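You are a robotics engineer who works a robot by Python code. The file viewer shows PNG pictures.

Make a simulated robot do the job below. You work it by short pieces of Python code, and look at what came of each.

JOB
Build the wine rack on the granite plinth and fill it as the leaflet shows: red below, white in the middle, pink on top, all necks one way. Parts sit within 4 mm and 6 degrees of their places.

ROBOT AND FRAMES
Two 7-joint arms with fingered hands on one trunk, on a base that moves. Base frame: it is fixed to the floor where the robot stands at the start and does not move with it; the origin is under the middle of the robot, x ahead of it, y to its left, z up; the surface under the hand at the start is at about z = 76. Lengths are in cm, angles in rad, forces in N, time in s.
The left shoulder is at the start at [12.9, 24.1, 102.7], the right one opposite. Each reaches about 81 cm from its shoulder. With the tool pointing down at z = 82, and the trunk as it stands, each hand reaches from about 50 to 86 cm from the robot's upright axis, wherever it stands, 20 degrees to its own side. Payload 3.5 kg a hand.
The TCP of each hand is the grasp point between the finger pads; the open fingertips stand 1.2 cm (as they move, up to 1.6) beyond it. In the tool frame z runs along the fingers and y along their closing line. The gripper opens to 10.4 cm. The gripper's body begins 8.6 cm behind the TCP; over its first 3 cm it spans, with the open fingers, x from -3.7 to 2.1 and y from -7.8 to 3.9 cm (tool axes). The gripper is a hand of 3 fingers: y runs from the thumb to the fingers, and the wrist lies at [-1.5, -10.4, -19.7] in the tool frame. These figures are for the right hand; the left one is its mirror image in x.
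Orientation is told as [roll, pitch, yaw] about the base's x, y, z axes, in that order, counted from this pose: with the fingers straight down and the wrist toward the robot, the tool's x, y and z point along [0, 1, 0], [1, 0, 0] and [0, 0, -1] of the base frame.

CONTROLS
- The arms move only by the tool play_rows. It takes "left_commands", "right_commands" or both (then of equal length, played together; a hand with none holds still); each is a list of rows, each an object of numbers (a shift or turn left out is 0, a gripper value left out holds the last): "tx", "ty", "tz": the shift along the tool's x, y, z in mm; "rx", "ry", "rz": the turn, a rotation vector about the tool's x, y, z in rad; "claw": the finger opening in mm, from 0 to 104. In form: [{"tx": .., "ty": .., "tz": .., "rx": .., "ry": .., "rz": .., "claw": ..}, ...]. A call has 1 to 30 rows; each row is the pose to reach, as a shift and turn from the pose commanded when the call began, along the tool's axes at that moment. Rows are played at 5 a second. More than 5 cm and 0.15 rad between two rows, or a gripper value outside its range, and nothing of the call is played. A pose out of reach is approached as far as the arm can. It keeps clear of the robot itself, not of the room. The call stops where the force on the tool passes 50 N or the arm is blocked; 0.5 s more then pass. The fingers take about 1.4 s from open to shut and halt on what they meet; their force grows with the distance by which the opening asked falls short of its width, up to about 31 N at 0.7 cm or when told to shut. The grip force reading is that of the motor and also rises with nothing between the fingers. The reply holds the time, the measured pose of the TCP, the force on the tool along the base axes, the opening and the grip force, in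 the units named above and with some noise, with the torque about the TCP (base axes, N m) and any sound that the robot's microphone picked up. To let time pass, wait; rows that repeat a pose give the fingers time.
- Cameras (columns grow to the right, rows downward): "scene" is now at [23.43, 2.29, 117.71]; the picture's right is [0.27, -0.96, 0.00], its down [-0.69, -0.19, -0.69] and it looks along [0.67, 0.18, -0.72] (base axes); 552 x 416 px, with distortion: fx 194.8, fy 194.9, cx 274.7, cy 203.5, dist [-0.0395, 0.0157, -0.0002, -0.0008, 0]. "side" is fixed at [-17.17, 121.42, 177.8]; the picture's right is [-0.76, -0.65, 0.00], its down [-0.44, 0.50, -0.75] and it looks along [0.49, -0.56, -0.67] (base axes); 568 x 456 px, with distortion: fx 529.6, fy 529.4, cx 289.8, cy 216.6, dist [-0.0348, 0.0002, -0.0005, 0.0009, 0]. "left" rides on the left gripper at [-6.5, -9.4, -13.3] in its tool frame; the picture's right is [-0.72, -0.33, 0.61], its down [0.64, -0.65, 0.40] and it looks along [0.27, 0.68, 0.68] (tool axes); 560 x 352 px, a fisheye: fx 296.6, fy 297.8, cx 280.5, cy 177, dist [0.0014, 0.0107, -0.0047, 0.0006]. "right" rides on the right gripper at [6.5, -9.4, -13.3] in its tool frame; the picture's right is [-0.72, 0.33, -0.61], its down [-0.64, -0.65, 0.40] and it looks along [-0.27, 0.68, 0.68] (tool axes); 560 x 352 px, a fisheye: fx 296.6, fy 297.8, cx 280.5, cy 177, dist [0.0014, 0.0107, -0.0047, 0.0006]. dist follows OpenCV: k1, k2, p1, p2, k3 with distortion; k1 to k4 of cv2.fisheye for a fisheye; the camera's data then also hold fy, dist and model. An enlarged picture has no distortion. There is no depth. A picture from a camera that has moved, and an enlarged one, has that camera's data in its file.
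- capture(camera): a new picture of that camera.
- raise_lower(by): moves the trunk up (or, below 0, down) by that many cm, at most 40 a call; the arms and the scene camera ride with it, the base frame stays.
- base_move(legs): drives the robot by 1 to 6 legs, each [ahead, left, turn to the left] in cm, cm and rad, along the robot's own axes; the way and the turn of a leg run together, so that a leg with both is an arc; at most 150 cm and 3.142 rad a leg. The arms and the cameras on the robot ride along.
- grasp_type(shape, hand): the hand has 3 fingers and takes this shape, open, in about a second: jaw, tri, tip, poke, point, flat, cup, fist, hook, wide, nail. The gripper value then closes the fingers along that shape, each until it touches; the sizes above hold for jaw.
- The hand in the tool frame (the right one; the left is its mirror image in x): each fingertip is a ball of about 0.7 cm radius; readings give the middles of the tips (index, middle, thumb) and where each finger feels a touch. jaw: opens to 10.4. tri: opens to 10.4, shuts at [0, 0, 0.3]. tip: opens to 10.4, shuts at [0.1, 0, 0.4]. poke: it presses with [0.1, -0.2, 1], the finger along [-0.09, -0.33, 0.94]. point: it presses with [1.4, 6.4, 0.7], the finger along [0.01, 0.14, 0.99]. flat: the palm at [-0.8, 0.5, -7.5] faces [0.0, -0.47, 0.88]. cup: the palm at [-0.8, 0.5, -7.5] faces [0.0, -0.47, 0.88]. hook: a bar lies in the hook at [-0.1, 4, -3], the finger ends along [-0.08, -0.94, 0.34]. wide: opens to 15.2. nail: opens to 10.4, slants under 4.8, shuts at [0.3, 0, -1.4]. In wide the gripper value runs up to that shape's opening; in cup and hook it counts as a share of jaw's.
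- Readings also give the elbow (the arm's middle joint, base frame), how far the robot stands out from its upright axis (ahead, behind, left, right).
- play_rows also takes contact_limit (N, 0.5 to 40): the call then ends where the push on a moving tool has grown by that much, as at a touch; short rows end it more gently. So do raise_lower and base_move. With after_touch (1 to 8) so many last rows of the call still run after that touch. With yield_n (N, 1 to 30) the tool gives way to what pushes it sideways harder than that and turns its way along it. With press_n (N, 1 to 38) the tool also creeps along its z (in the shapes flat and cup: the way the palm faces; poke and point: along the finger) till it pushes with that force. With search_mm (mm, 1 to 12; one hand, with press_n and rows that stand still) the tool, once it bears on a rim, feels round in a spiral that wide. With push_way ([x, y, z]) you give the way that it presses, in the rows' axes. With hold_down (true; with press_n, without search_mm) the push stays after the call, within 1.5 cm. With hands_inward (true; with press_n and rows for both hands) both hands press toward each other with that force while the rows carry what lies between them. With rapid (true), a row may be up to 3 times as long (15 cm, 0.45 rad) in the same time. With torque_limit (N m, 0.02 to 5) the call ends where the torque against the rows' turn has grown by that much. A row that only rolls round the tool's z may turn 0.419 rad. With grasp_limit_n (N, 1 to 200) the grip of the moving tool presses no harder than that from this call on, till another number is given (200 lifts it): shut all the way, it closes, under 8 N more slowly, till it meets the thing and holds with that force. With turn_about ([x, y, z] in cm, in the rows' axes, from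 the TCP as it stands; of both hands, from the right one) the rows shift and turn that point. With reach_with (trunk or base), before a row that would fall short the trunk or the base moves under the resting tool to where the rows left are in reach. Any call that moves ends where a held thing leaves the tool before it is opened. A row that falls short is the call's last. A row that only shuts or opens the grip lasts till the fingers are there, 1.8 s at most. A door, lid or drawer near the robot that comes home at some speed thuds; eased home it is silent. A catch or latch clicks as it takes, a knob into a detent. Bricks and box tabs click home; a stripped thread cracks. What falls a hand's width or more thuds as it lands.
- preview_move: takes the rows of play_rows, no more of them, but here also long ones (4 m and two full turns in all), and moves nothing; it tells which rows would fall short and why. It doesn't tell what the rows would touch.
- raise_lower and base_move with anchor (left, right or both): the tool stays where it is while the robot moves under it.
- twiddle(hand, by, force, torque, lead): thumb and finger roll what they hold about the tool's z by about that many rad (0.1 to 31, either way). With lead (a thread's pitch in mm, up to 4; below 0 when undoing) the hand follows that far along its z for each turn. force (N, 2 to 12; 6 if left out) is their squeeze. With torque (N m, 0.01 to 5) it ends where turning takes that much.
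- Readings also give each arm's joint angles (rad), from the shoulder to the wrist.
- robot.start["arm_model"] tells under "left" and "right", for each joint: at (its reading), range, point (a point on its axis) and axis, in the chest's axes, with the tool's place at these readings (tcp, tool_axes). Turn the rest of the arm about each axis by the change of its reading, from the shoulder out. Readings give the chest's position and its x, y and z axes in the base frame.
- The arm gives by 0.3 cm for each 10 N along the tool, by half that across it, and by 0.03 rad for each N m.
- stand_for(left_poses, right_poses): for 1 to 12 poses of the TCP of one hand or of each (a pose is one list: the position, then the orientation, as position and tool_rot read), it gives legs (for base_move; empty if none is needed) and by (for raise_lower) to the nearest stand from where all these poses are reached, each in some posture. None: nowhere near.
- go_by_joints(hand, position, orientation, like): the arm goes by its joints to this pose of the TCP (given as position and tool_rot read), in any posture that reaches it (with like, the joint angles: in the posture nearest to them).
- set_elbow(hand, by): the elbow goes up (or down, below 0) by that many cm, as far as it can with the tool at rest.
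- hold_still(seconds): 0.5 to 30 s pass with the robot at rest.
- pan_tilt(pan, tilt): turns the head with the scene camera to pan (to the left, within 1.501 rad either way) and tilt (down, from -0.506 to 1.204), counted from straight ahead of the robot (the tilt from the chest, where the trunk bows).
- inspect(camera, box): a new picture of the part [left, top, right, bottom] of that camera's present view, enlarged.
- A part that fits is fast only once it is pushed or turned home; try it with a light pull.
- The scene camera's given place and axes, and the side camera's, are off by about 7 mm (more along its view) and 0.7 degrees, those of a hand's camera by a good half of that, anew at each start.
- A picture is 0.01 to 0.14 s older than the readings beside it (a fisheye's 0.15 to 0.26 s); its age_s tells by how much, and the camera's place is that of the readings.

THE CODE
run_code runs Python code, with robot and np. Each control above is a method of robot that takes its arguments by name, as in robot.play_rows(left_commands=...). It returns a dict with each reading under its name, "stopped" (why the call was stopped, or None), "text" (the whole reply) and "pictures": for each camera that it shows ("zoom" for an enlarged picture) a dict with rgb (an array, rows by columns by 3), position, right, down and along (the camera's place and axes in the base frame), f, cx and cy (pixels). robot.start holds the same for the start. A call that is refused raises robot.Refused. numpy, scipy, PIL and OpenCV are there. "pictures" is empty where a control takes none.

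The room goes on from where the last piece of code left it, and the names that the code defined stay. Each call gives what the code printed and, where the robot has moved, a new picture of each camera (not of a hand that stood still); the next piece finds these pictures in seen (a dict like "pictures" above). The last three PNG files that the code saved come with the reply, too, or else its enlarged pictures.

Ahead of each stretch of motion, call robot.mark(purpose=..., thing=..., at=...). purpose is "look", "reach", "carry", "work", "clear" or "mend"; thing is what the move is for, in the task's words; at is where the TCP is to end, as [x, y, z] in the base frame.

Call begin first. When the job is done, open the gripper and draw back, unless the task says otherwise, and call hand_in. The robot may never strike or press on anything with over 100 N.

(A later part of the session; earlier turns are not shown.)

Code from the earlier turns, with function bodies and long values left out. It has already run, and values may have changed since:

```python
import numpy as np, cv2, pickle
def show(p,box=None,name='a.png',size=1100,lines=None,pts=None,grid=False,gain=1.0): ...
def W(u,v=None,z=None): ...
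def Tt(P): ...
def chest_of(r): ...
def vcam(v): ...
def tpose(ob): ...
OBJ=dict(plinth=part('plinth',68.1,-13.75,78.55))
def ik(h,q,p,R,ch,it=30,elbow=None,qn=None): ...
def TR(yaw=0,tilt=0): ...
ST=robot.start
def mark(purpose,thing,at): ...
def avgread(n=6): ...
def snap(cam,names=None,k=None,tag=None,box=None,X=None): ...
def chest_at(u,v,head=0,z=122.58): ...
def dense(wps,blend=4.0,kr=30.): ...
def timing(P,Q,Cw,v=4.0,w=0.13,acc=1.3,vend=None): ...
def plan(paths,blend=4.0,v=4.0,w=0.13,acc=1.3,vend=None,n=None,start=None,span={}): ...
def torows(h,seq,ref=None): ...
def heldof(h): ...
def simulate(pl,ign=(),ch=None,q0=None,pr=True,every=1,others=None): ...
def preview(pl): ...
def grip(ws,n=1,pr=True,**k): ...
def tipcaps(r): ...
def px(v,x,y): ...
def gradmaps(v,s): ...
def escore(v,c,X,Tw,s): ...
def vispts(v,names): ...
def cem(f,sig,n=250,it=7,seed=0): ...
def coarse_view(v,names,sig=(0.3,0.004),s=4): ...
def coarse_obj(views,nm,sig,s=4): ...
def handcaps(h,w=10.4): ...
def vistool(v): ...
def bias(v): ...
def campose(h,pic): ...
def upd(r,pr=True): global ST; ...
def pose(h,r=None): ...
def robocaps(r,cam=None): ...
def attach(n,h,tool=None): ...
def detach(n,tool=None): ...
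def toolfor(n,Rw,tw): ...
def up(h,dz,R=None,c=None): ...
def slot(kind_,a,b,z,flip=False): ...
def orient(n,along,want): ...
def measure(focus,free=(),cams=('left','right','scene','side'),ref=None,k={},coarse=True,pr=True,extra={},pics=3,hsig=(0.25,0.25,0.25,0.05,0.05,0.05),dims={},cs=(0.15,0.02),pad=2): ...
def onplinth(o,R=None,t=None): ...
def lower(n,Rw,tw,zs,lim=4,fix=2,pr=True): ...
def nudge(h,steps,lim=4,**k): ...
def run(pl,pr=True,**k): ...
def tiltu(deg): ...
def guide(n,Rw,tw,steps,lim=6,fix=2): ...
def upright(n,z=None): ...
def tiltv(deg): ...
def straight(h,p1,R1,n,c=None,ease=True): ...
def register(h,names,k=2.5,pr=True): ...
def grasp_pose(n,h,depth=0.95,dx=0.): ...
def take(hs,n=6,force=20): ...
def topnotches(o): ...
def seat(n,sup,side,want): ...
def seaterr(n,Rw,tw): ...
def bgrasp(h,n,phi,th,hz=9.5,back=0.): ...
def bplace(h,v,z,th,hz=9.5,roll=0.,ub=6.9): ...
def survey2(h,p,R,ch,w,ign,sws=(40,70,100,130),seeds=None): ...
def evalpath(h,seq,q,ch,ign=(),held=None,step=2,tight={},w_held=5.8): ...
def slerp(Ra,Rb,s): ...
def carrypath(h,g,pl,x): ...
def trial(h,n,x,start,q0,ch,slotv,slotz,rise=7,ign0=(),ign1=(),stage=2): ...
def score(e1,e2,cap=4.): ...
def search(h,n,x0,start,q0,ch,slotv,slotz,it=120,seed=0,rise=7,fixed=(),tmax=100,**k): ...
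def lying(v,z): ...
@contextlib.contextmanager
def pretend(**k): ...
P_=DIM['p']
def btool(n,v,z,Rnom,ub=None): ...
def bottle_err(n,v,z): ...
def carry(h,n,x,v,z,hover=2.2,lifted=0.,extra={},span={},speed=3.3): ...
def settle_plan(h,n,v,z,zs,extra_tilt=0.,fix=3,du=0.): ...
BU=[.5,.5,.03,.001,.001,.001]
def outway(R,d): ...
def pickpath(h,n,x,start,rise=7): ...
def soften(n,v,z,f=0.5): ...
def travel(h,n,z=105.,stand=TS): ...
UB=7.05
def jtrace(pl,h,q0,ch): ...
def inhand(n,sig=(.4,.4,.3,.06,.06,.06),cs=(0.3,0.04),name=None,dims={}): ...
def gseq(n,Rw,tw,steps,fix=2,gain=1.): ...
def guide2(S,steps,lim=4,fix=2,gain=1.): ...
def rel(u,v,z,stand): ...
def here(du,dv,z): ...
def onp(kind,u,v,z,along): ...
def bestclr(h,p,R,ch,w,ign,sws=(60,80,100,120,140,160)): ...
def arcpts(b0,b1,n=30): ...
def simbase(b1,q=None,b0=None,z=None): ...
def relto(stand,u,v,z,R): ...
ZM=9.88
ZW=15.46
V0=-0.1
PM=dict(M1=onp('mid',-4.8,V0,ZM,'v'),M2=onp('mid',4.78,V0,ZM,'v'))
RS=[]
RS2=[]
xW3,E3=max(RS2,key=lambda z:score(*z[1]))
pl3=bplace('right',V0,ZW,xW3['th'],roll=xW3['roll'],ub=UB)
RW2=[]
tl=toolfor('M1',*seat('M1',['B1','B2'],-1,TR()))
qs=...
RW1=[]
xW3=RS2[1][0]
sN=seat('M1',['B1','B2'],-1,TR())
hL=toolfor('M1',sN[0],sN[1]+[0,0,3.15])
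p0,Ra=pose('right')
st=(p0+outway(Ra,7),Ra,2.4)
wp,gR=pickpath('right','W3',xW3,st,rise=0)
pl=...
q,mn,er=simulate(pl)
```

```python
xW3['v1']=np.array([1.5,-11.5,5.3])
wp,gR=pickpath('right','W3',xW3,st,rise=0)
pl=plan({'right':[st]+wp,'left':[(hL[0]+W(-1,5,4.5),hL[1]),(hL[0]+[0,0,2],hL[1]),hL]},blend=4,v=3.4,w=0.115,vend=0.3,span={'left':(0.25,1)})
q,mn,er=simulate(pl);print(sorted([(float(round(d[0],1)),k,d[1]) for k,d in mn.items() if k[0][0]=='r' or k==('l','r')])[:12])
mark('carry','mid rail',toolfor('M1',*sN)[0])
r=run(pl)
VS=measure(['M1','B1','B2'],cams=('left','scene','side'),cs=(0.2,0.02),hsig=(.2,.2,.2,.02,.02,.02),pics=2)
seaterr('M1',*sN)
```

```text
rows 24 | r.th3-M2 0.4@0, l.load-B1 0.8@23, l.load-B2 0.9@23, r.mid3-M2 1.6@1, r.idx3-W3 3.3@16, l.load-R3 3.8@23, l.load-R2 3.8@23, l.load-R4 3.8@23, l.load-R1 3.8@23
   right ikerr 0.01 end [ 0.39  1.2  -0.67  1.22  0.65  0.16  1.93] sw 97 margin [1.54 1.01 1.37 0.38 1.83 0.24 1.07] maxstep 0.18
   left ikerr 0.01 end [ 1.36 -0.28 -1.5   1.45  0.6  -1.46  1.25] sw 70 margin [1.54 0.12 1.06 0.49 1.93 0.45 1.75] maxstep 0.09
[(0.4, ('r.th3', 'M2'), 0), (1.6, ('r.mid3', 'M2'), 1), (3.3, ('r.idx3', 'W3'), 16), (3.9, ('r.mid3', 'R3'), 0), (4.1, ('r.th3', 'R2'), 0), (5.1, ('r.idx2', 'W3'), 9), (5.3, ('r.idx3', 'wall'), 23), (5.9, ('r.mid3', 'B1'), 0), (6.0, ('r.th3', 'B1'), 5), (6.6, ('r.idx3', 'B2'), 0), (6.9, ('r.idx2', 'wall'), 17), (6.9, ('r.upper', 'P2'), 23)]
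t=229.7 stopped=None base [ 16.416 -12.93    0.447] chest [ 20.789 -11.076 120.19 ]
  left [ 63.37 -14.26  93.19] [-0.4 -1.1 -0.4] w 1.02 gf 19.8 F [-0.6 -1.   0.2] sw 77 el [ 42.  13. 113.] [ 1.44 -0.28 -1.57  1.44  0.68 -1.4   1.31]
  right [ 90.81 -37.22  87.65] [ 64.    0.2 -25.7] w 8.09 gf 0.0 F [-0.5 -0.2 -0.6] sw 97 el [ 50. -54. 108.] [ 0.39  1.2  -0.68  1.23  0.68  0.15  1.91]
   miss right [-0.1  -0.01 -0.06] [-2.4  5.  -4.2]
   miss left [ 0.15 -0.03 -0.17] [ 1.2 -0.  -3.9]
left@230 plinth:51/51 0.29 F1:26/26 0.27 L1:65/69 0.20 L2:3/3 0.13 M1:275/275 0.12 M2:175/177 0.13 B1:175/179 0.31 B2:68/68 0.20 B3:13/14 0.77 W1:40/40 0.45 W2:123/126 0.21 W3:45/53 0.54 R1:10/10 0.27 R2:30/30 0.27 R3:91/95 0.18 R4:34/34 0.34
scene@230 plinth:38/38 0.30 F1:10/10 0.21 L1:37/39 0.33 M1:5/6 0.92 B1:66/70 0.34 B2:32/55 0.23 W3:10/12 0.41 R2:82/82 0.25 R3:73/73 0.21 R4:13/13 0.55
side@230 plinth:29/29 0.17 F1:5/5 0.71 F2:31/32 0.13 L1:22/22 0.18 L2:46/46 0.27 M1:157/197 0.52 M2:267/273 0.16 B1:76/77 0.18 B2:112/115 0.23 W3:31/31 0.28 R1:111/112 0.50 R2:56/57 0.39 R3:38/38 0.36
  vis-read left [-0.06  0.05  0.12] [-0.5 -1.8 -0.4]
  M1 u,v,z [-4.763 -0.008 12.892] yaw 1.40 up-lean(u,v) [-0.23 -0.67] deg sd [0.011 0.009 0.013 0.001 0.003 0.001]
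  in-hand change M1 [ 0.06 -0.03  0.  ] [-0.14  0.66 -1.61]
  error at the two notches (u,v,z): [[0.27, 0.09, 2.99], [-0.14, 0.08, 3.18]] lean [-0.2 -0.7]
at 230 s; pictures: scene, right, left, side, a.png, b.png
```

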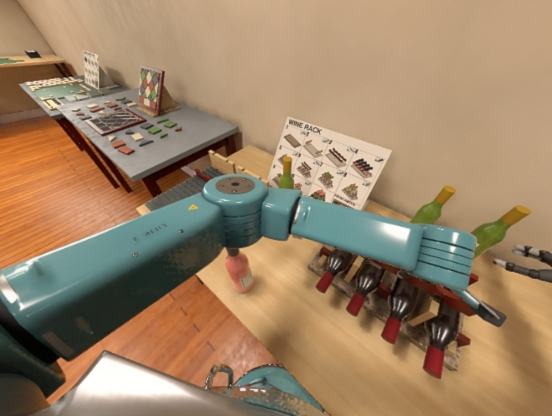

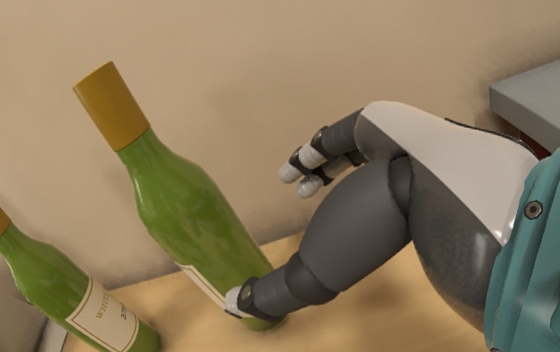

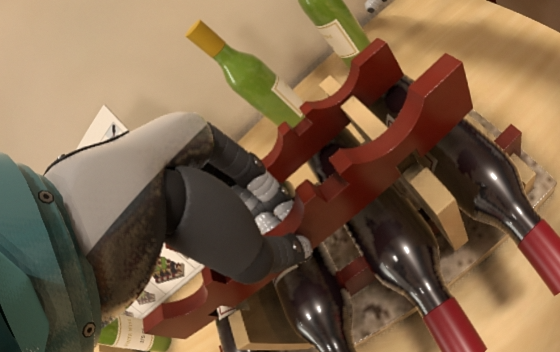

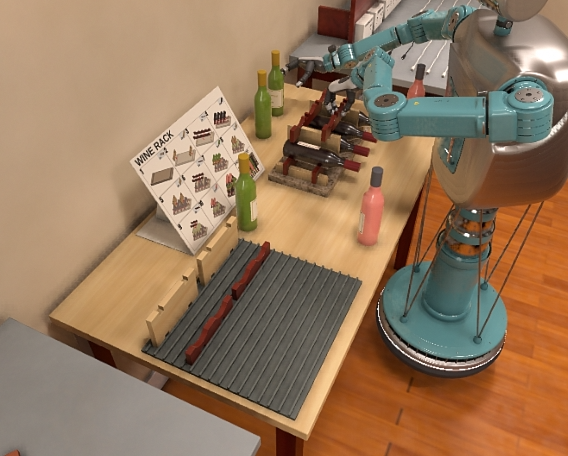

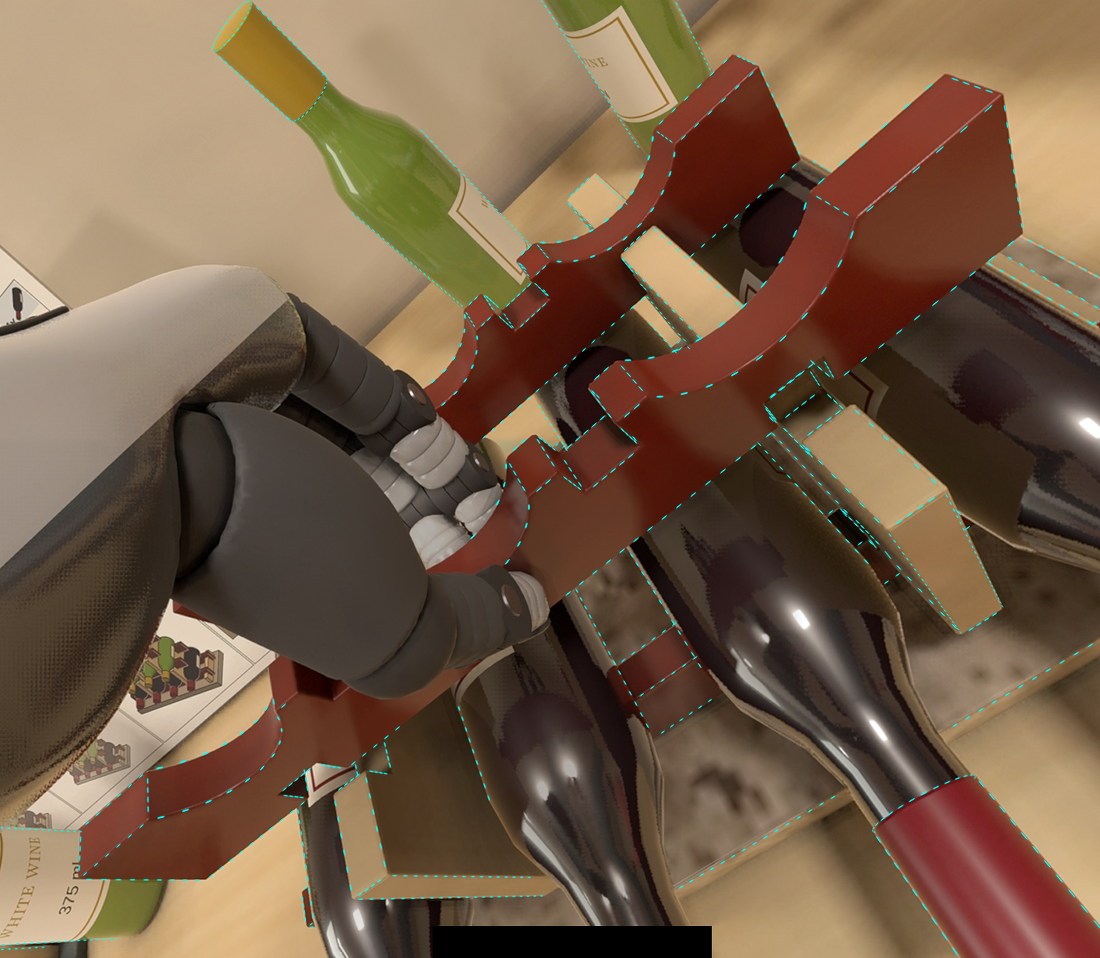

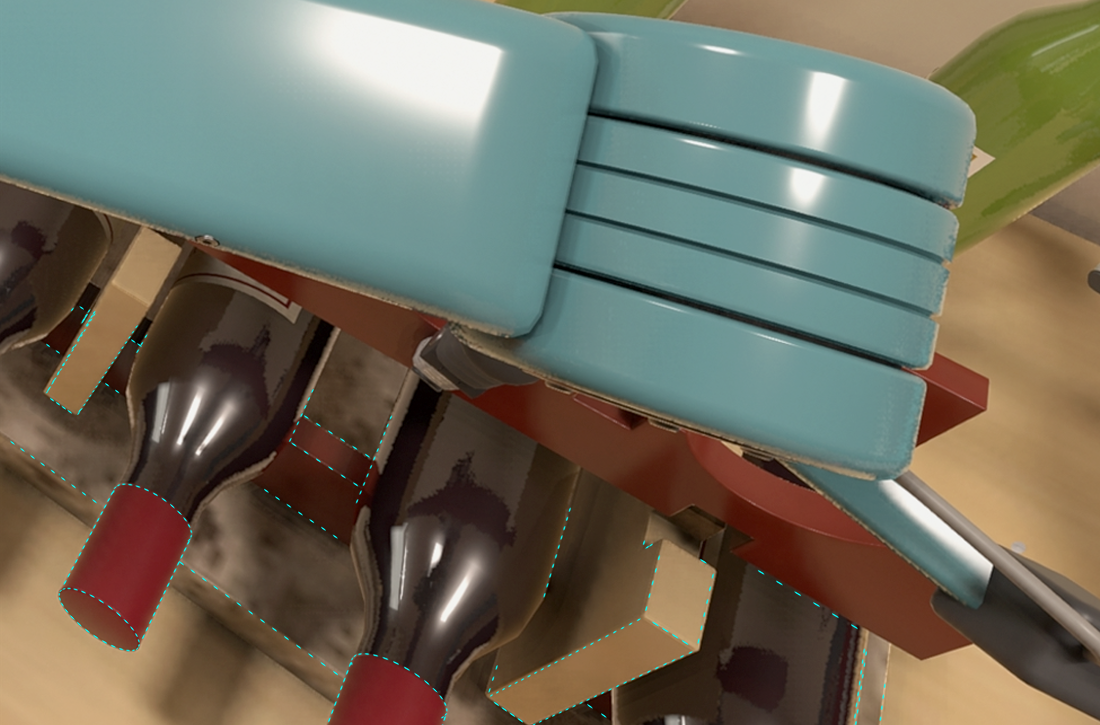

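```python
VS=measure(['W2','W3'],free=['W3'],cams=('right','scene','side'),extra={'W3':BU},cs=(0.2,0.001),pics=0)
print(tpose(OBJ['W3']).round(2))
v=VS[0];c=vcam(v)
L=[(np.array([W(101.5,vv,76) for vv in np.linspace(-45,-10,20)]),(255,0,0))]
show(c,[0,0,v['rgb'].shape[1],v['rgb'].shape[0]],name='a.png',size=1200,lines=L)
gR=bgrasp('right','W3',xW3['phi'],xW3['th'])
pl=plan({'right':[(gR[0],gR[1],8.0)]},n=7,v=2.5);simulate(pl);
```

```text
right@230 W2:107/110 0.14 W3:104/108 0.10
scene@230 W2:66/66 0.16 W3:76/77 0.15
side@230 W2:138/138 0.24 W3:117/117 0.44
  vis-read right [-0.05 -0.08 -0.2 ] [-3.7 -1.1 -0.1]
  W3 u,v,z [ 25.63  -17.154  -2.079] axis [-0.007 -0.005  1.   ] sd [0.022 0.023 0.014 0.001 0.001 0.001]
[ 93.74 -31.19  76.06   0.37  -0.29 -16.09]
rows 7 | r.th3-W3 1.0@6, r.idx3-W3 2.3@2, r.idx3-wall 2.6@6, r.upper-P2 3.0@6, r.mid3-table 6.8@6, r.cam-M2 8.9@6, r.th3-W2 9.1@6, r.cuff-F1 9.9@6, l-body 9.9@0
   right ikerr 0.01 end [ 0.6   1.01 -0.8   1.06  0.6   0.11  1.88] sw 87 margin [1.54 1.38 1.76 1.03 2.19 1.86 1.11] maxstep 0.05
at 230 s; pictures: a.png
```

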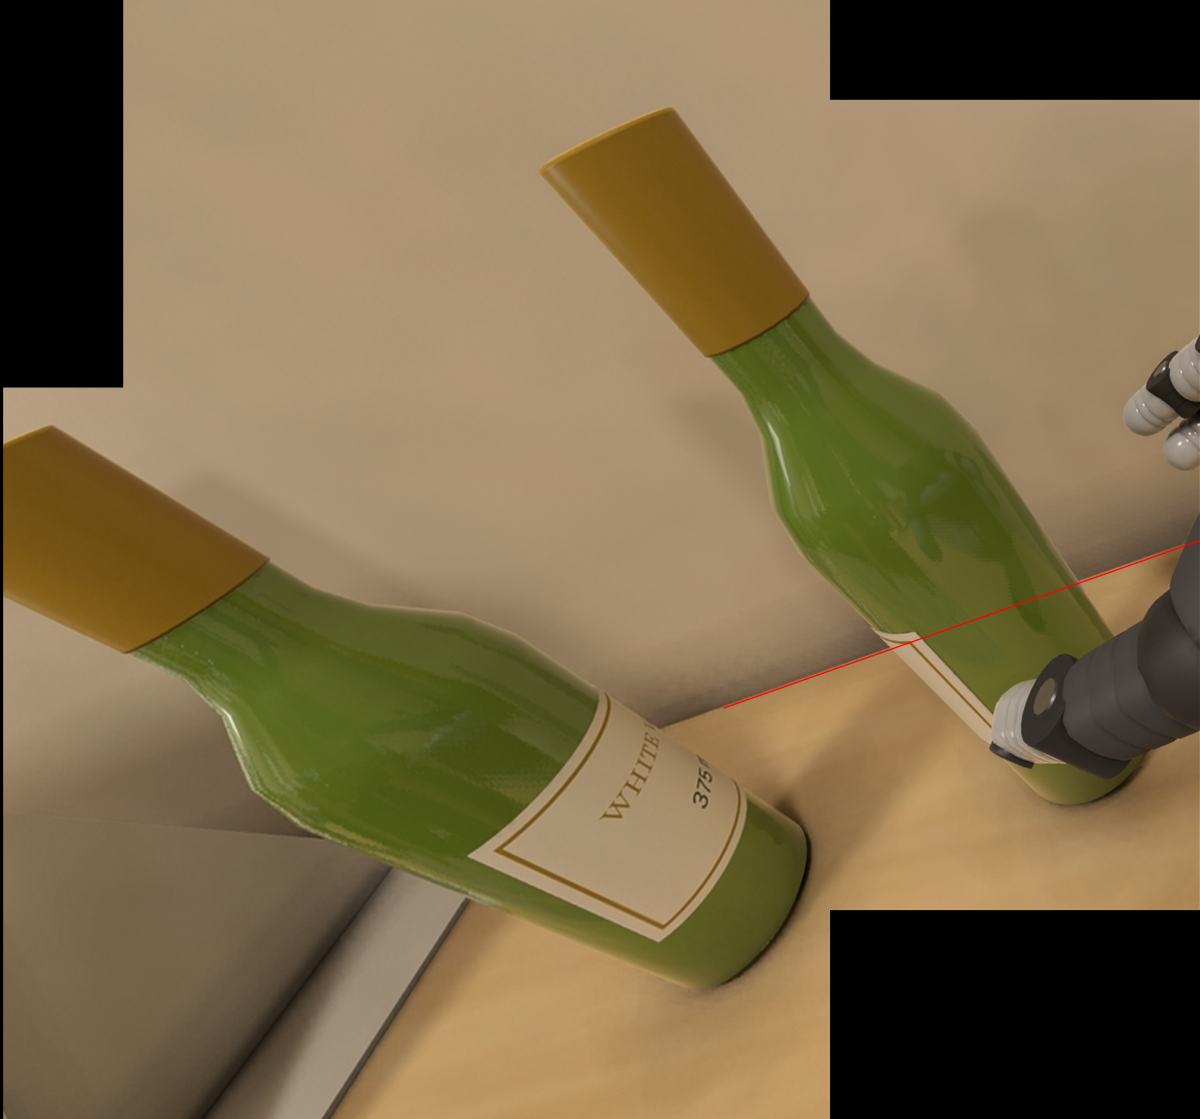

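```python
h,sq=gseq('M1',*sN,[2.9,2.55,2.2,1.9,1.65,1.5,1.48],fix=2,gain=0.8)
pl['left']=sq
r=run(pl,contact_limit=4)
VS=measure(['M1','B1','B2'],cams=('left','scene','side'),cs=(0.15,0.02),hsig=(.15,.15,.15,.02,.02,.02),pics=1)
seaterr('M1',*sN)
```

```text
t=233.1 stopped=None base [ 16.416 -12.93    0.447] chest [ 20.779 -11.074 120.19 ]
  left [ 63.29 -14.28  91.87] [-1.1 -1.2 -1.4] w 0.94 gf 19.9 F [ 0.   0.1 -0.8] sw 77 el [ 41.  13. 112.] [ 1.41 -0.27 -1.59  1.44  0.65 -1.36  1.31]
  right [ 93.81 -31.2   85.03] [ 64.4  -0.1 -25.6] w 8.09 gf 0.0 F [0.2 0.6 0.3] sw 87 el [ 52. -50. 105.] [ 0.59  1.01 -0.79  1.07  0.61  0.1   1.87]
   miss right [0.18 0.29 0.31] [ 2.3 -2.6 -2.9]
   miss left [ 0.03 -0.02  0.17] [-2.8 -3.1  2.9]
left@233 plinth:50/52 0.22 F1:27/27 0.37 L1:60/64 0.19 L2:17/17 0.16 M1:263/264 0.10 M2:174/175 0.11 B1:162/167 0.34 B2:64/64 0.21 B3:9/9 0.88 W1:33/38 0.31 W2:117/118 0.22 W3:24/40 0.65 R1:12/13 0.25 R2:22/22 0.25 R3:83/91 0.16 R4:31/31 0.27
scene@233 plinth:33/33 0.31 F1:3/3 0.25 L1:28/28 0.38 M1:5/5 0.25 B1:59/63 0.32 B2:20/38 0.09 W3:14/17 0.31 R2:76/76 0.22 R3:65/65 0.20 R4:6/6 0.67
side@233 plinth:27/29 0.20 F1:5/5 0.63 F2:29/30 0.13 L1:22/22 0.20 L2:46/46 0.30 M1:177/178 0.15 M2:275/278 0.17 B1:66/71 0.30 B2:107/109 0.22 W3:18/18 0.28 R1:110/112 0.49 R2:57/58 0.35 R3:33/33 0.34
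  vis-read left [-0.    0.01 -0.13] [-1.   1.2 -0.6]
  M1 u,v,z [-4.785 -0.043 11.301] yaw 0.22 up-lean(u,v) [-1.18  0.05] deg sd [0.011 0.009 0.013 0.001 0.003 0.001]
  in-hand change M1 [ 0.05 -0.    0.03] [-1.02  0.06  0.23]
  error at the two notches (u,v,z): [[0.07, 0.05, 1.5], [0.01, 0.05, 1.49]] lean [-1.2  0.1]
at 233 s; pictures: scene, right, left, side, a.png
```

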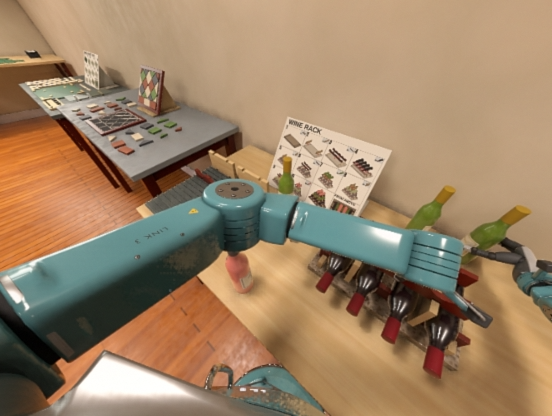

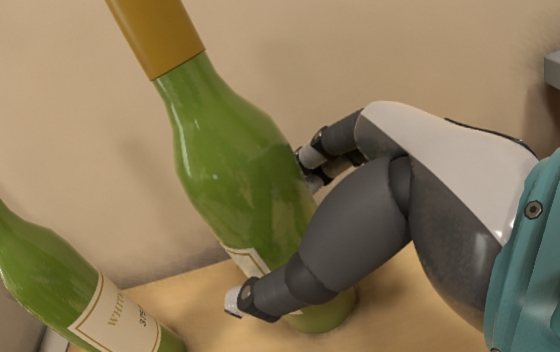

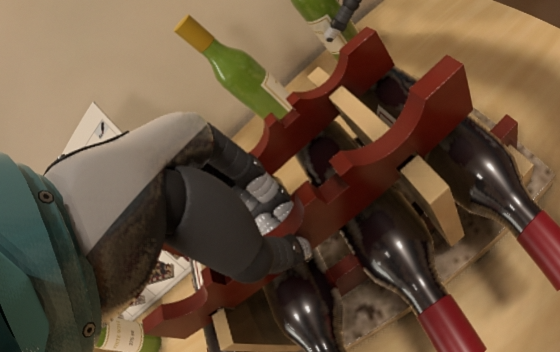

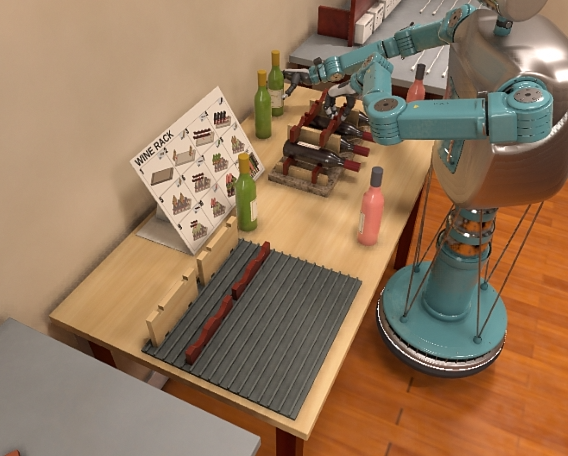

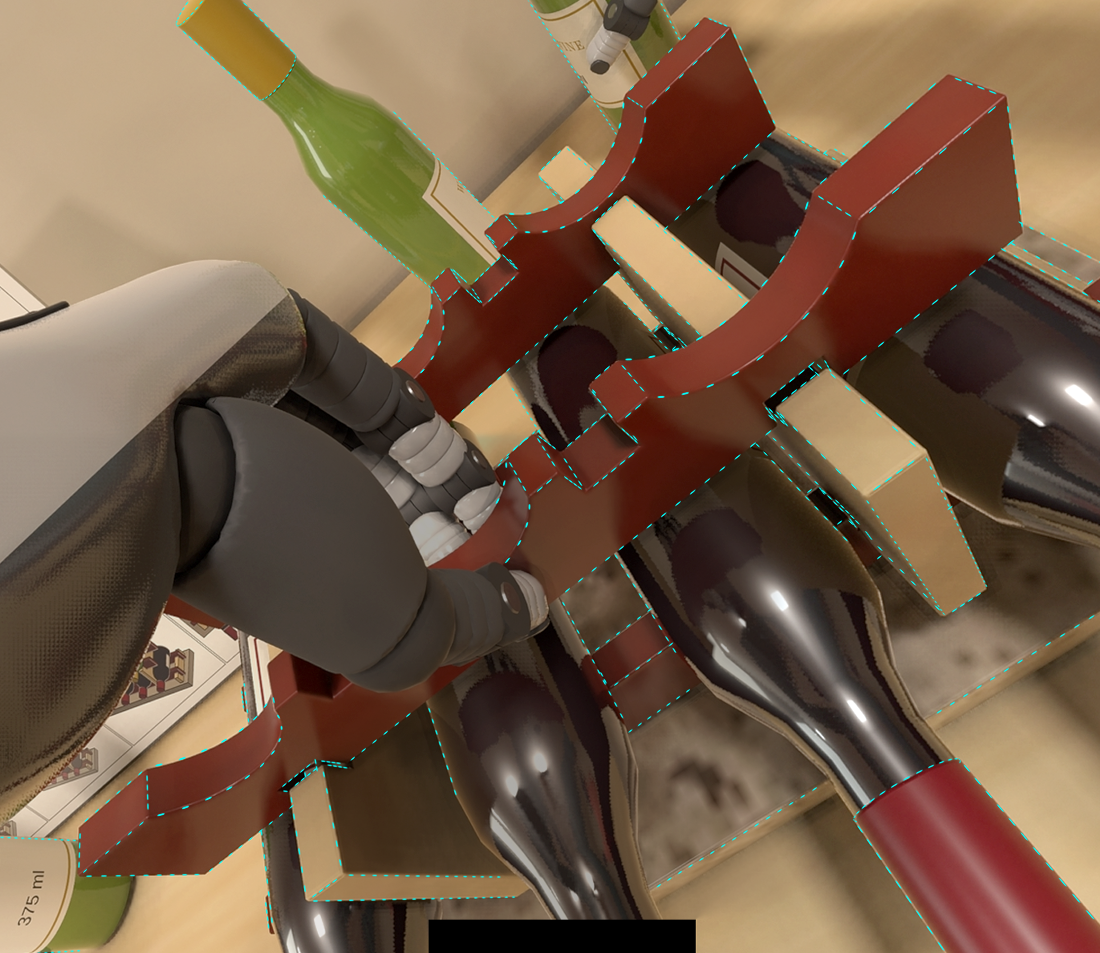

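```python
VS=measure(['W2','W3'],free=['W3'],cams=('right',),extra={'W3':[.02,.02,.02,.001,.001,.001]},cs=(0.02,0.001),pics=0)
gR=bgrasp('right','W3',xW3['phi'],xW3['th']);e=pose('right')[0]-gR[0];print(Tt(e))
h,sq=gseq('M1',*sN,[1.4,1.22,1.0,0.75,0.5,0.3,0.15,0.06,0.0],fix=2,gain=0.7)
pl={'left':sq}
if np.linalg.norm(e)>0.2:
    p0,Ra=pose('right');pl['right']=[(p0-e*0.8*min(1,(i+1)/3),Ra,8.0) for i in range(len(sq))]
r=run(pl,contact_limit=4)
VS=measure(['M1','B1','B2'],cams=('left','scene','side'),cs=(0.1,0.01),hsig=(.15,.15,.15,.015,.015,.015),pics=1)
seaterr('M1',*sN)
```

```text
right@233 W2:78/79 0.16 W3:77/79 0.09
  vis-read right [-0.13 -0.31 -0.17] [-2.6  1.3 -0.5]
  W3 u,v,z [ 25.749 -17.24   -2.07 ] axis [-0.007  0.     1.   ] sd [0.018 0.018 0.015 0.001 0.001 0.001]
[-0.073  0.062  0.129]
t=235.1 stopped=None base [ 16.416 -12.93    0.447] chest [ 20.76  -11.068 120.2  ]
  left [ 63.21 -14.31  90.39] [-1.2 -0.5 -1.4] w 0.94 gf 20.4 F [-0.5 -0.2  2.3] sw 76 el [ 41.  13. 111.] [ 1.38 -0.27 -1.61  1.41  0.64 -1.34  1.3 ]
  right [ 93.77 -31.19  85.04] [ 64.4  -0.1 -25.6] w 8.09 gf 0.0 F [ 0.5  0.2 -0.2] sw 87 el [ 52. -50. 105.] [ 0.59  1.01 -0.79  1.08  0.61  0.1   1.87]
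   miss left [-0.08 -0.    0.14] [-0.6 -2.6  1.7]
left@235 plinth:44/44 0.26 F1:24/24 0.41 L1:58/60 0.20 L2:38/38 0.31 M1:239/240 0.12 M2:173/174 0.11 B1:156/163 0.29 B2:65/65 0.22 B3:5/5 1.16 W1:25/31 0.30 W2:110/114 0.17 W3:26/30 0.44 R1:13/13 0.18 R2:14/14 0.24 R3:82/91 0.16 R4:32/32 0.29
scene@235 plinth:32/32 0.29 L1:16/18 0.28 M2:4/4 0.11 B1:60/61 0.40 B2:14/25 0.32 W2:9/15 0.58 W3:20/22 0.88 R2:73/73 0.22 R3:59/59 0.25
side@235 plinth:29/29 0.20 F1:5/5 0.66 F2:31/31 0.12 L1:22/22 0.20 L2:45/46 0.24 M1:177/177 0.16 M2:274/278 0.18 B1:62/62 0.27 B2:115/118 0.24 W3:14/14 0.40 R1:106/107 0.44 R2:59/59 0.28 R3:28/28 0.36
  vis-read left [ 0.05  0.   -0.07] [0.1 0.3 0.9]
  M1 u,v,z [-4.856 -0.05   9.893] yaw -0.04 up-lean(u,v) [-0.1   0.08] deg sd [0.011 0.009 0.013 0.001 0.003 0.001]
  in-hand change M1 [ 0.02 -0.02 -0.02] [ 0.39 -0.05  0.26]
  error at the two notches (u,v,z): [[-0.04, 0.04, 0.1], [-0.02, 0.04, 0.07]] lean [-0.1  0.1]
at 235 s; pictures: scene, left, side, a.png
```

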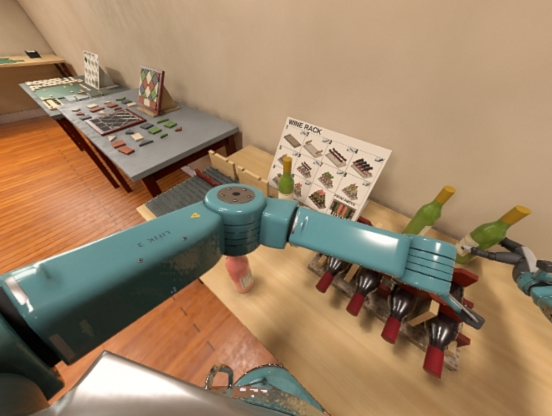

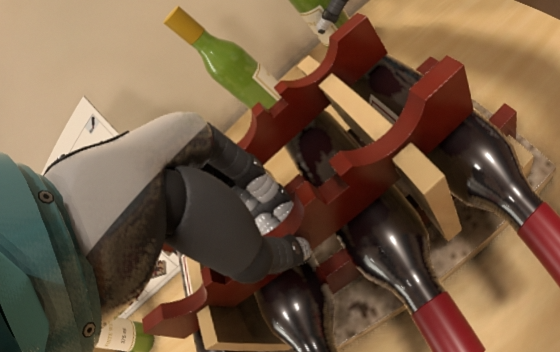

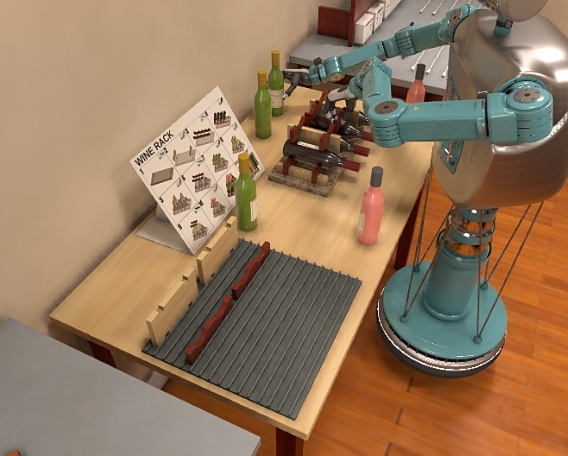

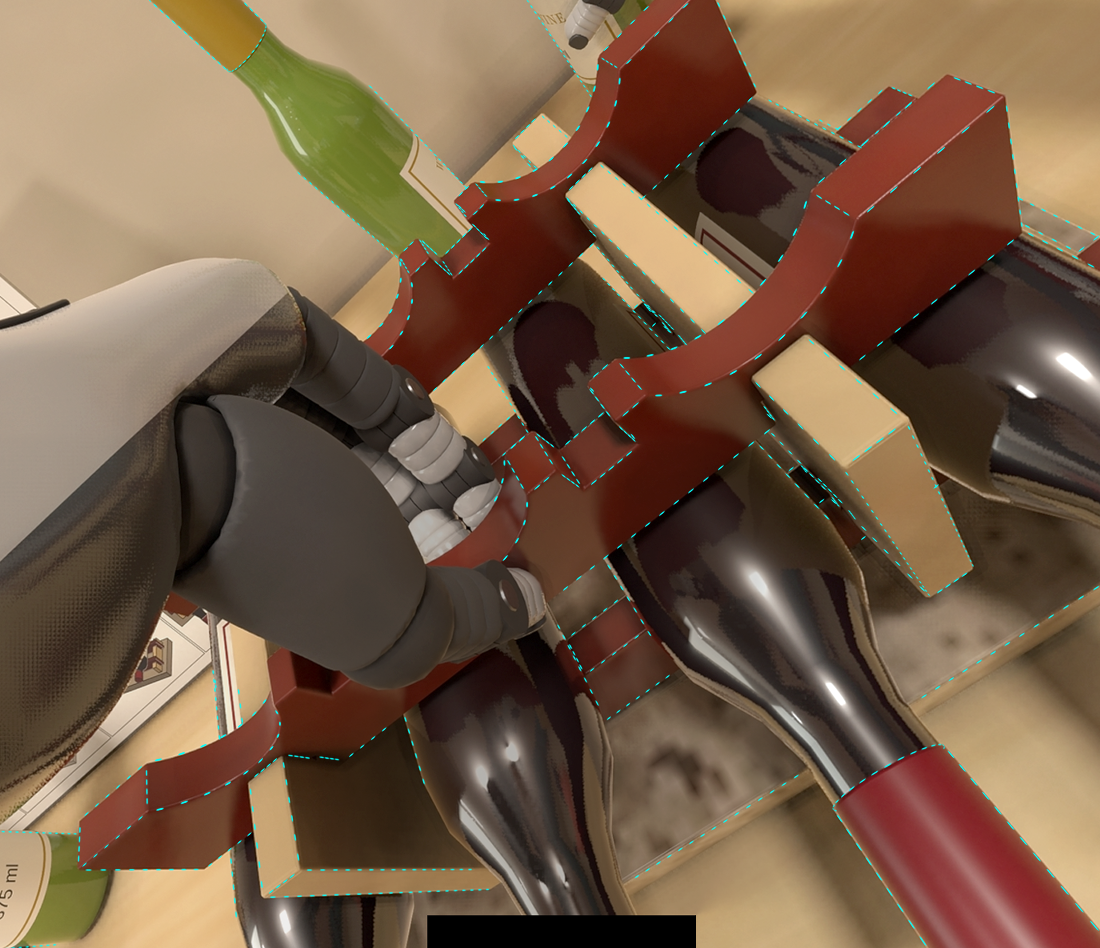

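```python
detach('M1');upright('M1',ZM)
mark('clear','mid rail',pose('left')[0]+[0,0,7])
r=grip({'left':2.4,'right':0},grasp_limit_n=200)
attach('W3','right')
VS=measure(['W3'],cams=('right','scene','side'),hsig=(.4,.4,.4,.05,.05,.05),cs=(0.3,0.03),pics=1)
p0,Ra=pose('left');stL=(p0+outway(Ra,8),Ra,2.4);qs,_=ik('left',ST['left_joint angles'],stL[0],stL[1],chest_of(ST))
RW1=[]
with pretend(W3=lying(V0,ZW)):
    for seed,(phi,th,v1) in enumerate([(-18,34,[-4,0,12.]),(5,32,[-4,-2,10.]),(-8,30,[-6,0,8.])]):
        RW1.append(search('left','W1',dict(phi=phi,th=th,roll=11,v1=v1,s1=0.5,lift=8,v2=[0,0,6.],cw=7.4),stL,qs,chest_of(ST),V0+P_,ZW,it=420,rise=0,seed=seed,tmax=25,ign0=['W3']))
```

```text
t=236.6 stopped=None base [ 16.416 -12.93    0.447] chest [ 20.789 -11.076 120.19 ]
  left [ 63.16 -14.42  90.3 ] [-1.2 -0.3 -1.5] w 2.52 gf 0.1 F [-0.4  0.1 -0.1] sw 76 el [ 41.  13. 111.] [ 1.38 -0.27 -1.61  1.41  0.64 -1.34  1.3 ]
  right [ 93.81 -31.2   85.02] [ 64.4  -0.1 -25.6] w 5.53 gf 21.0 F [ 1.   0.7 -0.2] sw 87 el [ 52. -50. 105.] [ 0.59  1.01 -0.79  1.07  0.61  0.1   1.87]
   tips left [[-0.6, 1.87, 0.38], [1.14, 1.91, 0.39], [0.01, -2.0, 0.25]] []
   tips right [[0.67, 3.29, 0.33], [-1.06, 3.47, 0.42], [0.01, -3.72, 0.35]] [('right_touch', [[0.53, 2.76, 0.35], None, None])]
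right@237 W2:29/29 0.38 W3:64/67 0.10
scene@237 W3:86/90 0.22
side@237 W2:48/49 0.27 W3:106/106 0.13
  vis-read right [-0.05 -0.12 -0.14] [-1.7 -0.  -1.2]
  W3 u,v,z [ 25.597 -17.203  -2.108] axis [-0.004 -0.     1.   ] sd [0.036 0.038 0.032 0.002 0.002 0.05 ]
  in-hand change W3 [ 0.14 -0.16  0.05] [-3.29  0.05  1.87]
W1 left score 3.9 {'phi': -20.17, 'th': 36.0, 'v1': [-6.81, 2.47, 19.02], 's1': 0.37, 'lift': 3.09, 'over': 7.82, 's2': 0.79, 'v2': [-3.74, 2.21, 8.17], 'r2': [-0.13, -0.1, 0.3], 'roll': 14.0, 'cw': 7.4}
    {'ok': np.True_, 'err': 0.01, 'q': [0.88, 0.38, -1.03, 1.27, -0.12, -0.74, 2.3], 'clr': 2.69, 'who': 'fore-P1@22/23', 'dq': 0.12, 'rows': 23, 'mg': 0.7, 'mgp': 0.13, 'sw': 56.39}
    {'ok': np.True_, 'err': 0.01, 'q': [1.75, 0.16, -2.04, 1.54, -0.38, 0.09, 1.26], 'clr': 1.79, 'who': 'mid1-B3@0/26', 'dq': 0.11, 'rows': 26, 'mg': 0.52, 'mgp': 0.51, 'sw': 112.15}
W1 left score 4.2 {'phi': -18.89, 'th': 36.0, 'v1': [3.39, 18.13, 14.09], 's1': 1.0, 'lift': 3.0, 'over': 6.82, 's2': 0.41, 'v2': [-6.31, -3.14, 24.47], 'r2': [0.19, -0.14, -0.22], 'roll': 14.0, 'cw': 7.4}
    {'ok': np.True_, 'err': 0.01, 'q': [0.93, 0.4, -1.14, 1.27, -0.12, -0.78, 2.41], 'clr': 2.86, 'who': 'idx3-W1@14/24', 'dq': 0.12, 'rows': 24, 'mg': 0.59, 'mgp': 0.13, 'sw': 61.99}
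    {'ok': np.True_, 'err': 0.01, 'q': [1.78, 0.15, -2.09, 1.54, 0.05, 0.09, 0.86], 'clr': 1.87, 'who': 'mid1-B3@0/26', 'dq': 0.13, 'rows': 26, 'mg': 0.48, 'mgp': 0.35, 'sw': 115.01}
W1 left score 3.6 {'phi': -19.0, 'th': 36.0, 'v1': [-8.88, 6.08, 9.19], 's1': 0.21, 'lift': 8, 'over': 5.0, 's2': 0.38, 'v2': [0.0, 0.0, 6.0], 'r2': [0.01, 0.03, 0.04], 'roll': 8.28, 'cw': 7.4}
    {'ok': np.True_, 'err': 0.01, 'q': [0.88, 0.38, -1.05, 1.27, -0.14, -0.77, 2.33], 'clr': 2.42, 'who': 'idx3-W1@16/24', 'dq': 0.13, 'rows': 24, 'mg': 0.67, 'mgp': 0.13, 'sw': 56.72}
    {'ok': np.True_, 'err': 0.0, 'q': [1.88, 0.07, -2.17, 1.55, 0.02, 0.05, 0.97], 'clr': 1.83, 'who': 'mid1-B3@0/27', 'dq': 0.09, 'rows': 27, 'mg': 0.39, 'mgp': 0.39, 'sw': 122.67}
at 237 s; pictures: scene, right, left, side, a.png
```

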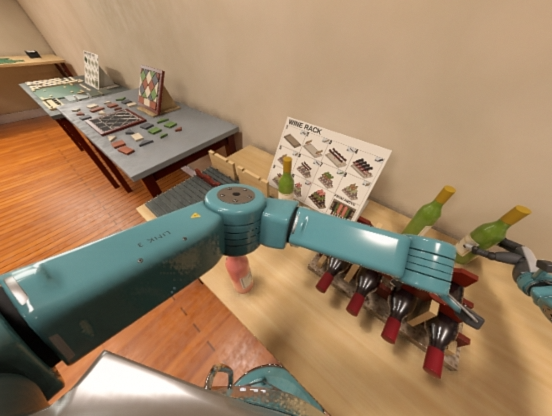

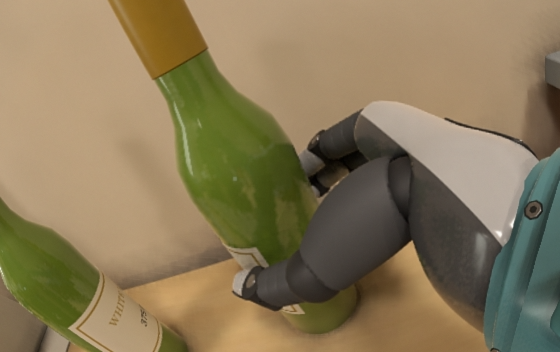

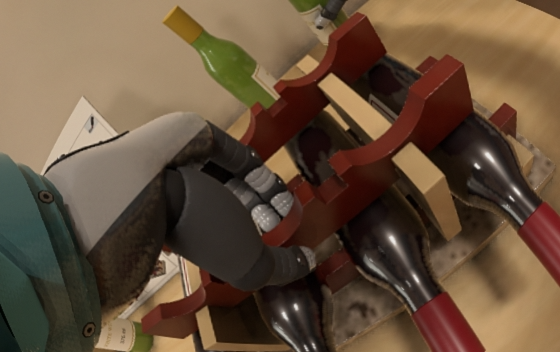

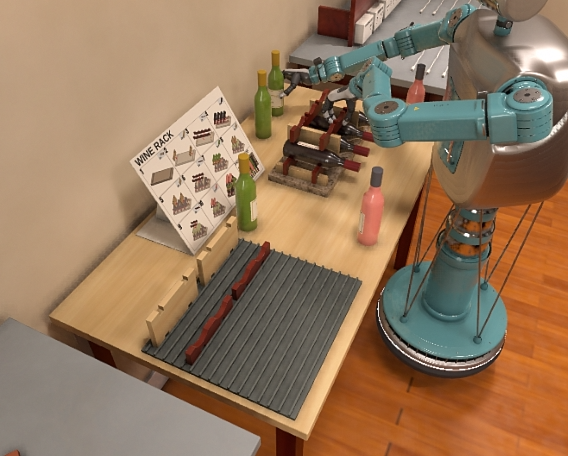

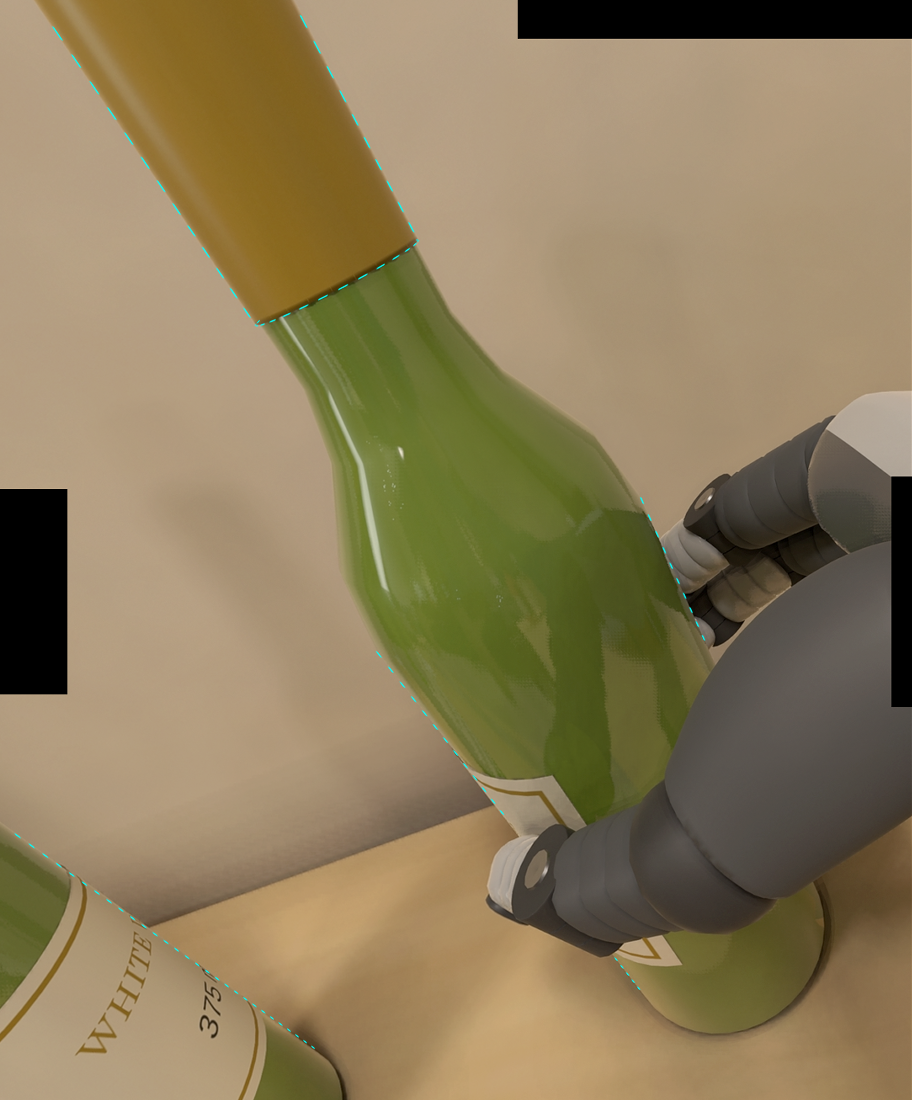

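```python
mark('reach','white bottle',pose('right')[0])
r=grip({'right':0},grasp_limit_n=200)
VS=measure(['W3'],cams=('right','scene','side'),hsig=(.4,.4,.4,.05,.05,.05),cs=(0.3,0.03),pics=0)
for k in (0,1):
    xW1=RW1[k][0];wp,gL=pickpath('left','W1',xW1,stL,rise=0)
    pl,gp=carry('right','W3',xW3,V0,ZW,hover=2.8,extra={'left':[stL]+wp},span={'left':(0,0.9),'right':(0.0,1)})
    q,mn,er=simulate(pl);print(sorted([(float(round(d[0],1)),k,d[1]) for k,d in mn.items()])[:22]);print(mn[('l','r')]);preview(pl)
    pl2=plan({'left':[gL]},start={'left':pl['left'][-1]},v=2.5);simulate(pl2,q0=q,ign=('W1',))
```

```text
t=237.2 stopped=None base [ 16.416 -12.93    0.447] chest [ 20.784 -11.054 120.19 ]
  left [ 63.16 -14.39  90.31] [-1.2 -0.3 -1.5] w 2.54 gf 0.0 F [ 0.2 -0.2  0.1] sw 76 el [ 41.  13. 111.] [ 1.38 -0.27 -1.61  1.41  0.64 -1.34  1.3 ]
  right [ 93.64 -31.17  85.03] [ 64.4  -0.1 -25.6] w 4.5 gf 30.8 F [-0.1  1.6  0.3] sw 86 el [ 52. -50. 105.] [ 0.59  1.   -0.78  1.08  0.61  0.1   1.87]
   tips right [[0.68, 3.16, 0.44], [-1.1, 3.21, 0.35], [0.01, -3.43, 0.33]] [('right_touch', [[0.51, 2.62, 0.28], [-1.17, 2.84, 0.31], [0.06, -2.93, 0.15]])]
right@237 W2:31/31 0.40 W3:67/69 0.11
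scene@237 W3:86/89 0.23
side@237 W2:46/46 0.24 W3:108/108 0.18
  vis-read right [ 0.06 -0.09 -0.15] [-1.7 -0.5 -1.5]
  W3 u,v,z [ 25.594 -17.244  -2.117] axis [-0.003 -0.001  1.   ] sd [0.036 0.038 0.032 0.002 0.002 0.05 ]
  in-hand change W3 [-0.05  0.09 -0.06] [ 2.71 -0.01 -1.23]
rows 28 | l.idx3-M1 0.3@0, r.load-table 0.7@0, l.idx3-W1 2.1@21, r.load-M1 2.1@27, r.load-M2 2.1@27, l.wrist-P1 2.7@20, l.mid3-B3 2.8@25, r.upper-P2 3.1@0, l.fore-P1 3.2@22
   right ikerr 0.01 end [ 2.18  1.29 -2.41  2.36  0.64 -0.44  0.37] sw 106 margin [0.64 1.22 0.13 0.14 1.6  1.5  1.12] maxstep 0.28
   left ikerr 0.01 end [ 0.83  0.6  -1.01  1.62 -0.02 -0.88  2.26] sw 61 margin [1.43 0.13 0.97 0.35 2.   0.37 0.74] maxstep 0.11
[(0.3, ('l.idx3', 'M1'), 0), (0.7, ('r.load', 'table'), 0), (2.1, ('l.idx3', 'W1'), 21), (2.1, ('r.load', 'M1'), 27), (2.1, ('r.load', 'M2'), 27), (2.7, ('l.wrist', 'P1'), 20), (2.8, ('l.mid3', 'B3'), 25), (3.1, ('r.upper', 'P2'), 0), (3.2, ('l.fore', 'P1'), 22), (3.2, ('r.th3', 'M1'), 27), (3.4, ('l.idx3', 'R3'), 0), (3.4, ('l.mid3', 'R2'), 0), (3.6, ('r.idx2', 'wall'), 0), (3.7, ('r.idx2', 'W2'), 12), (3.9, ('r.idx3', 'W2'), 11), (4.0, ('r.th3', 'M2'), 18), (4.1, ('r.mid2', 'W2'), 13), (4.2, ('r.load', 'W2'), 9), (4.4, ('r.mid1', 'W2'), 14), (4.8, ('l.mid3', 'M1'), 3), (4.8, ('r.th3', 'B1'), 14), (4.9, ('r.load', 'wall'), 0)]
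(np.float64(21.648496394281725), 0)
preview: every row is in reach
left fingertips at the last pose, as now bent (base frame): [[58.5, 48.8, 89.1], [57.5, 48.8, 87.8], [57.8, 44.9, 88.7]]
right fingertips at the last pose, as now bent (base frame): [[66.3, 7.4, 96.4], [67.9, 7.8, 97.2], [68.6, 1.3, 95.6]]
rows 5 | l.mid1-B3 1.2@3, l.mid2-B3 1.4@2, l.mid3-B3 2.4@0, l.fore-P1 2.7@4, l.mid3-tray 5.7@4, l.mid3-table 6.9@4, l.palm-S1 7.7@4, l.mid1-S1 7.8@2, l.mid2-S1 8.1@0
   left ikerr 0.00 end [ 0.88  0.38 -1.03  1.27 -0.12 -0.74  2.3 ] sw 56 margin [1.99 0.78 1.53 0.93 2.74 1.14 0.71] maxstep 0.11
rows 29 | l.idx3-M1 0.3@0, r.load-table 0.6@0, r.load-M1 2.1@28, r.load-M2 2.1@28, l.idx3-W1 2.9@19, l.mid3-B3 3.0@26, r.upper-P2 3.1@0, r.th3-M1 3.2@28, l.fore-P1 3.3@23
   right ikerr 0.01 end [ 2.18  1.29 -2.41  2.36  0.64 -0.44  0.37] sw 106 margin [0.64 1.22 0.12 0.14 1.6  1.51 1.12] maxstep 0.28
   left ikerr 0.01 end [ 0.9   0.63 -1.12  1.62 -0.03 -0.91  2.38] sw 66 margin [1.47 0.13 0.97 0.54 2.12 0.51 0.63] maxstep 0.10
[(0.3, ('l.idx3', 'M1'), 0), (0.6, ('r.load', 'table'), 0), (2.1, ('r.load', 'M1'), 28), (2.1, ('r.load', 'M2'), 28), (2.9, ('l.idx3', 'W1'), 19), (3.0, ('l.mid3', 'B3'), 26), (3.1, ('r.upper', 'P2'), 0), (3.2, ('r.th3', 'M1'), 28), (3.3, ('l.fore', 'P1'), 23), (3.4, ('l.idx3', 'R3'), 0), (3.4, ('l.mid3', 'R2'), 0), (3.6, ('r.idx2', 'wall'), 0), (3.8, ('r.idx2', 'W2'), 12), (4.0, ('r.idx3', 'W2'), 11), (4.0, ('r.th3', 'M2'), 18), (4.2, ('r.load', 'W2'), 9), (4.2, ('r.mid2', 'W2'), 14), (4.4, ('l.mid3', 'W1'), 17), (4.7, ('l.mid3', 'M1'), 3), (4.7, ('r.mid1', 'W2'), 15), (4.8, ('r.th3', 'B1'), 15), (4.9, ('r.load', 'wall'), 0)]
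(np.float64(21.644942575406144), 0)
preview: every row is in reach
left fingertips at the last pose, as now bent (base frame): [[58.5, 48.6, 89.1], [57.5, 48.7, 87.8], [57.9, 44.8, 88.7]]
right fingertips at the last pose, as now bent (base frame): [[66.3, 7.4, 96.4], [67.9, 7.8, 97.2], [68.6, 1.3, 95.6]]
rows 5 | l.mid1-B3 1.3@3, l.mid2-B3 1.5@2, l.mid3-B3 2.0@1, l.fore-P1 2.9@4, l.mid3-tray 5.7@4, l.mid3-table 6.9@4, l.mid1-S1 7.7@2, l.palm-S1 7.7@4, l.mid2-S1 8.0@0
   left ikerr 0.00 end [ 0.93  0.4  -1.14  1.27 -0.12 -0.78  2.41] sw 61 margin [2.03 0.8  1.42 0.92 2.74 1.1  0.59] maxstep 0.11
at 237 s; pictures: scene, right, side, 1685_zoom.png, 1687_zoom.png, 1688_zoom.png
```

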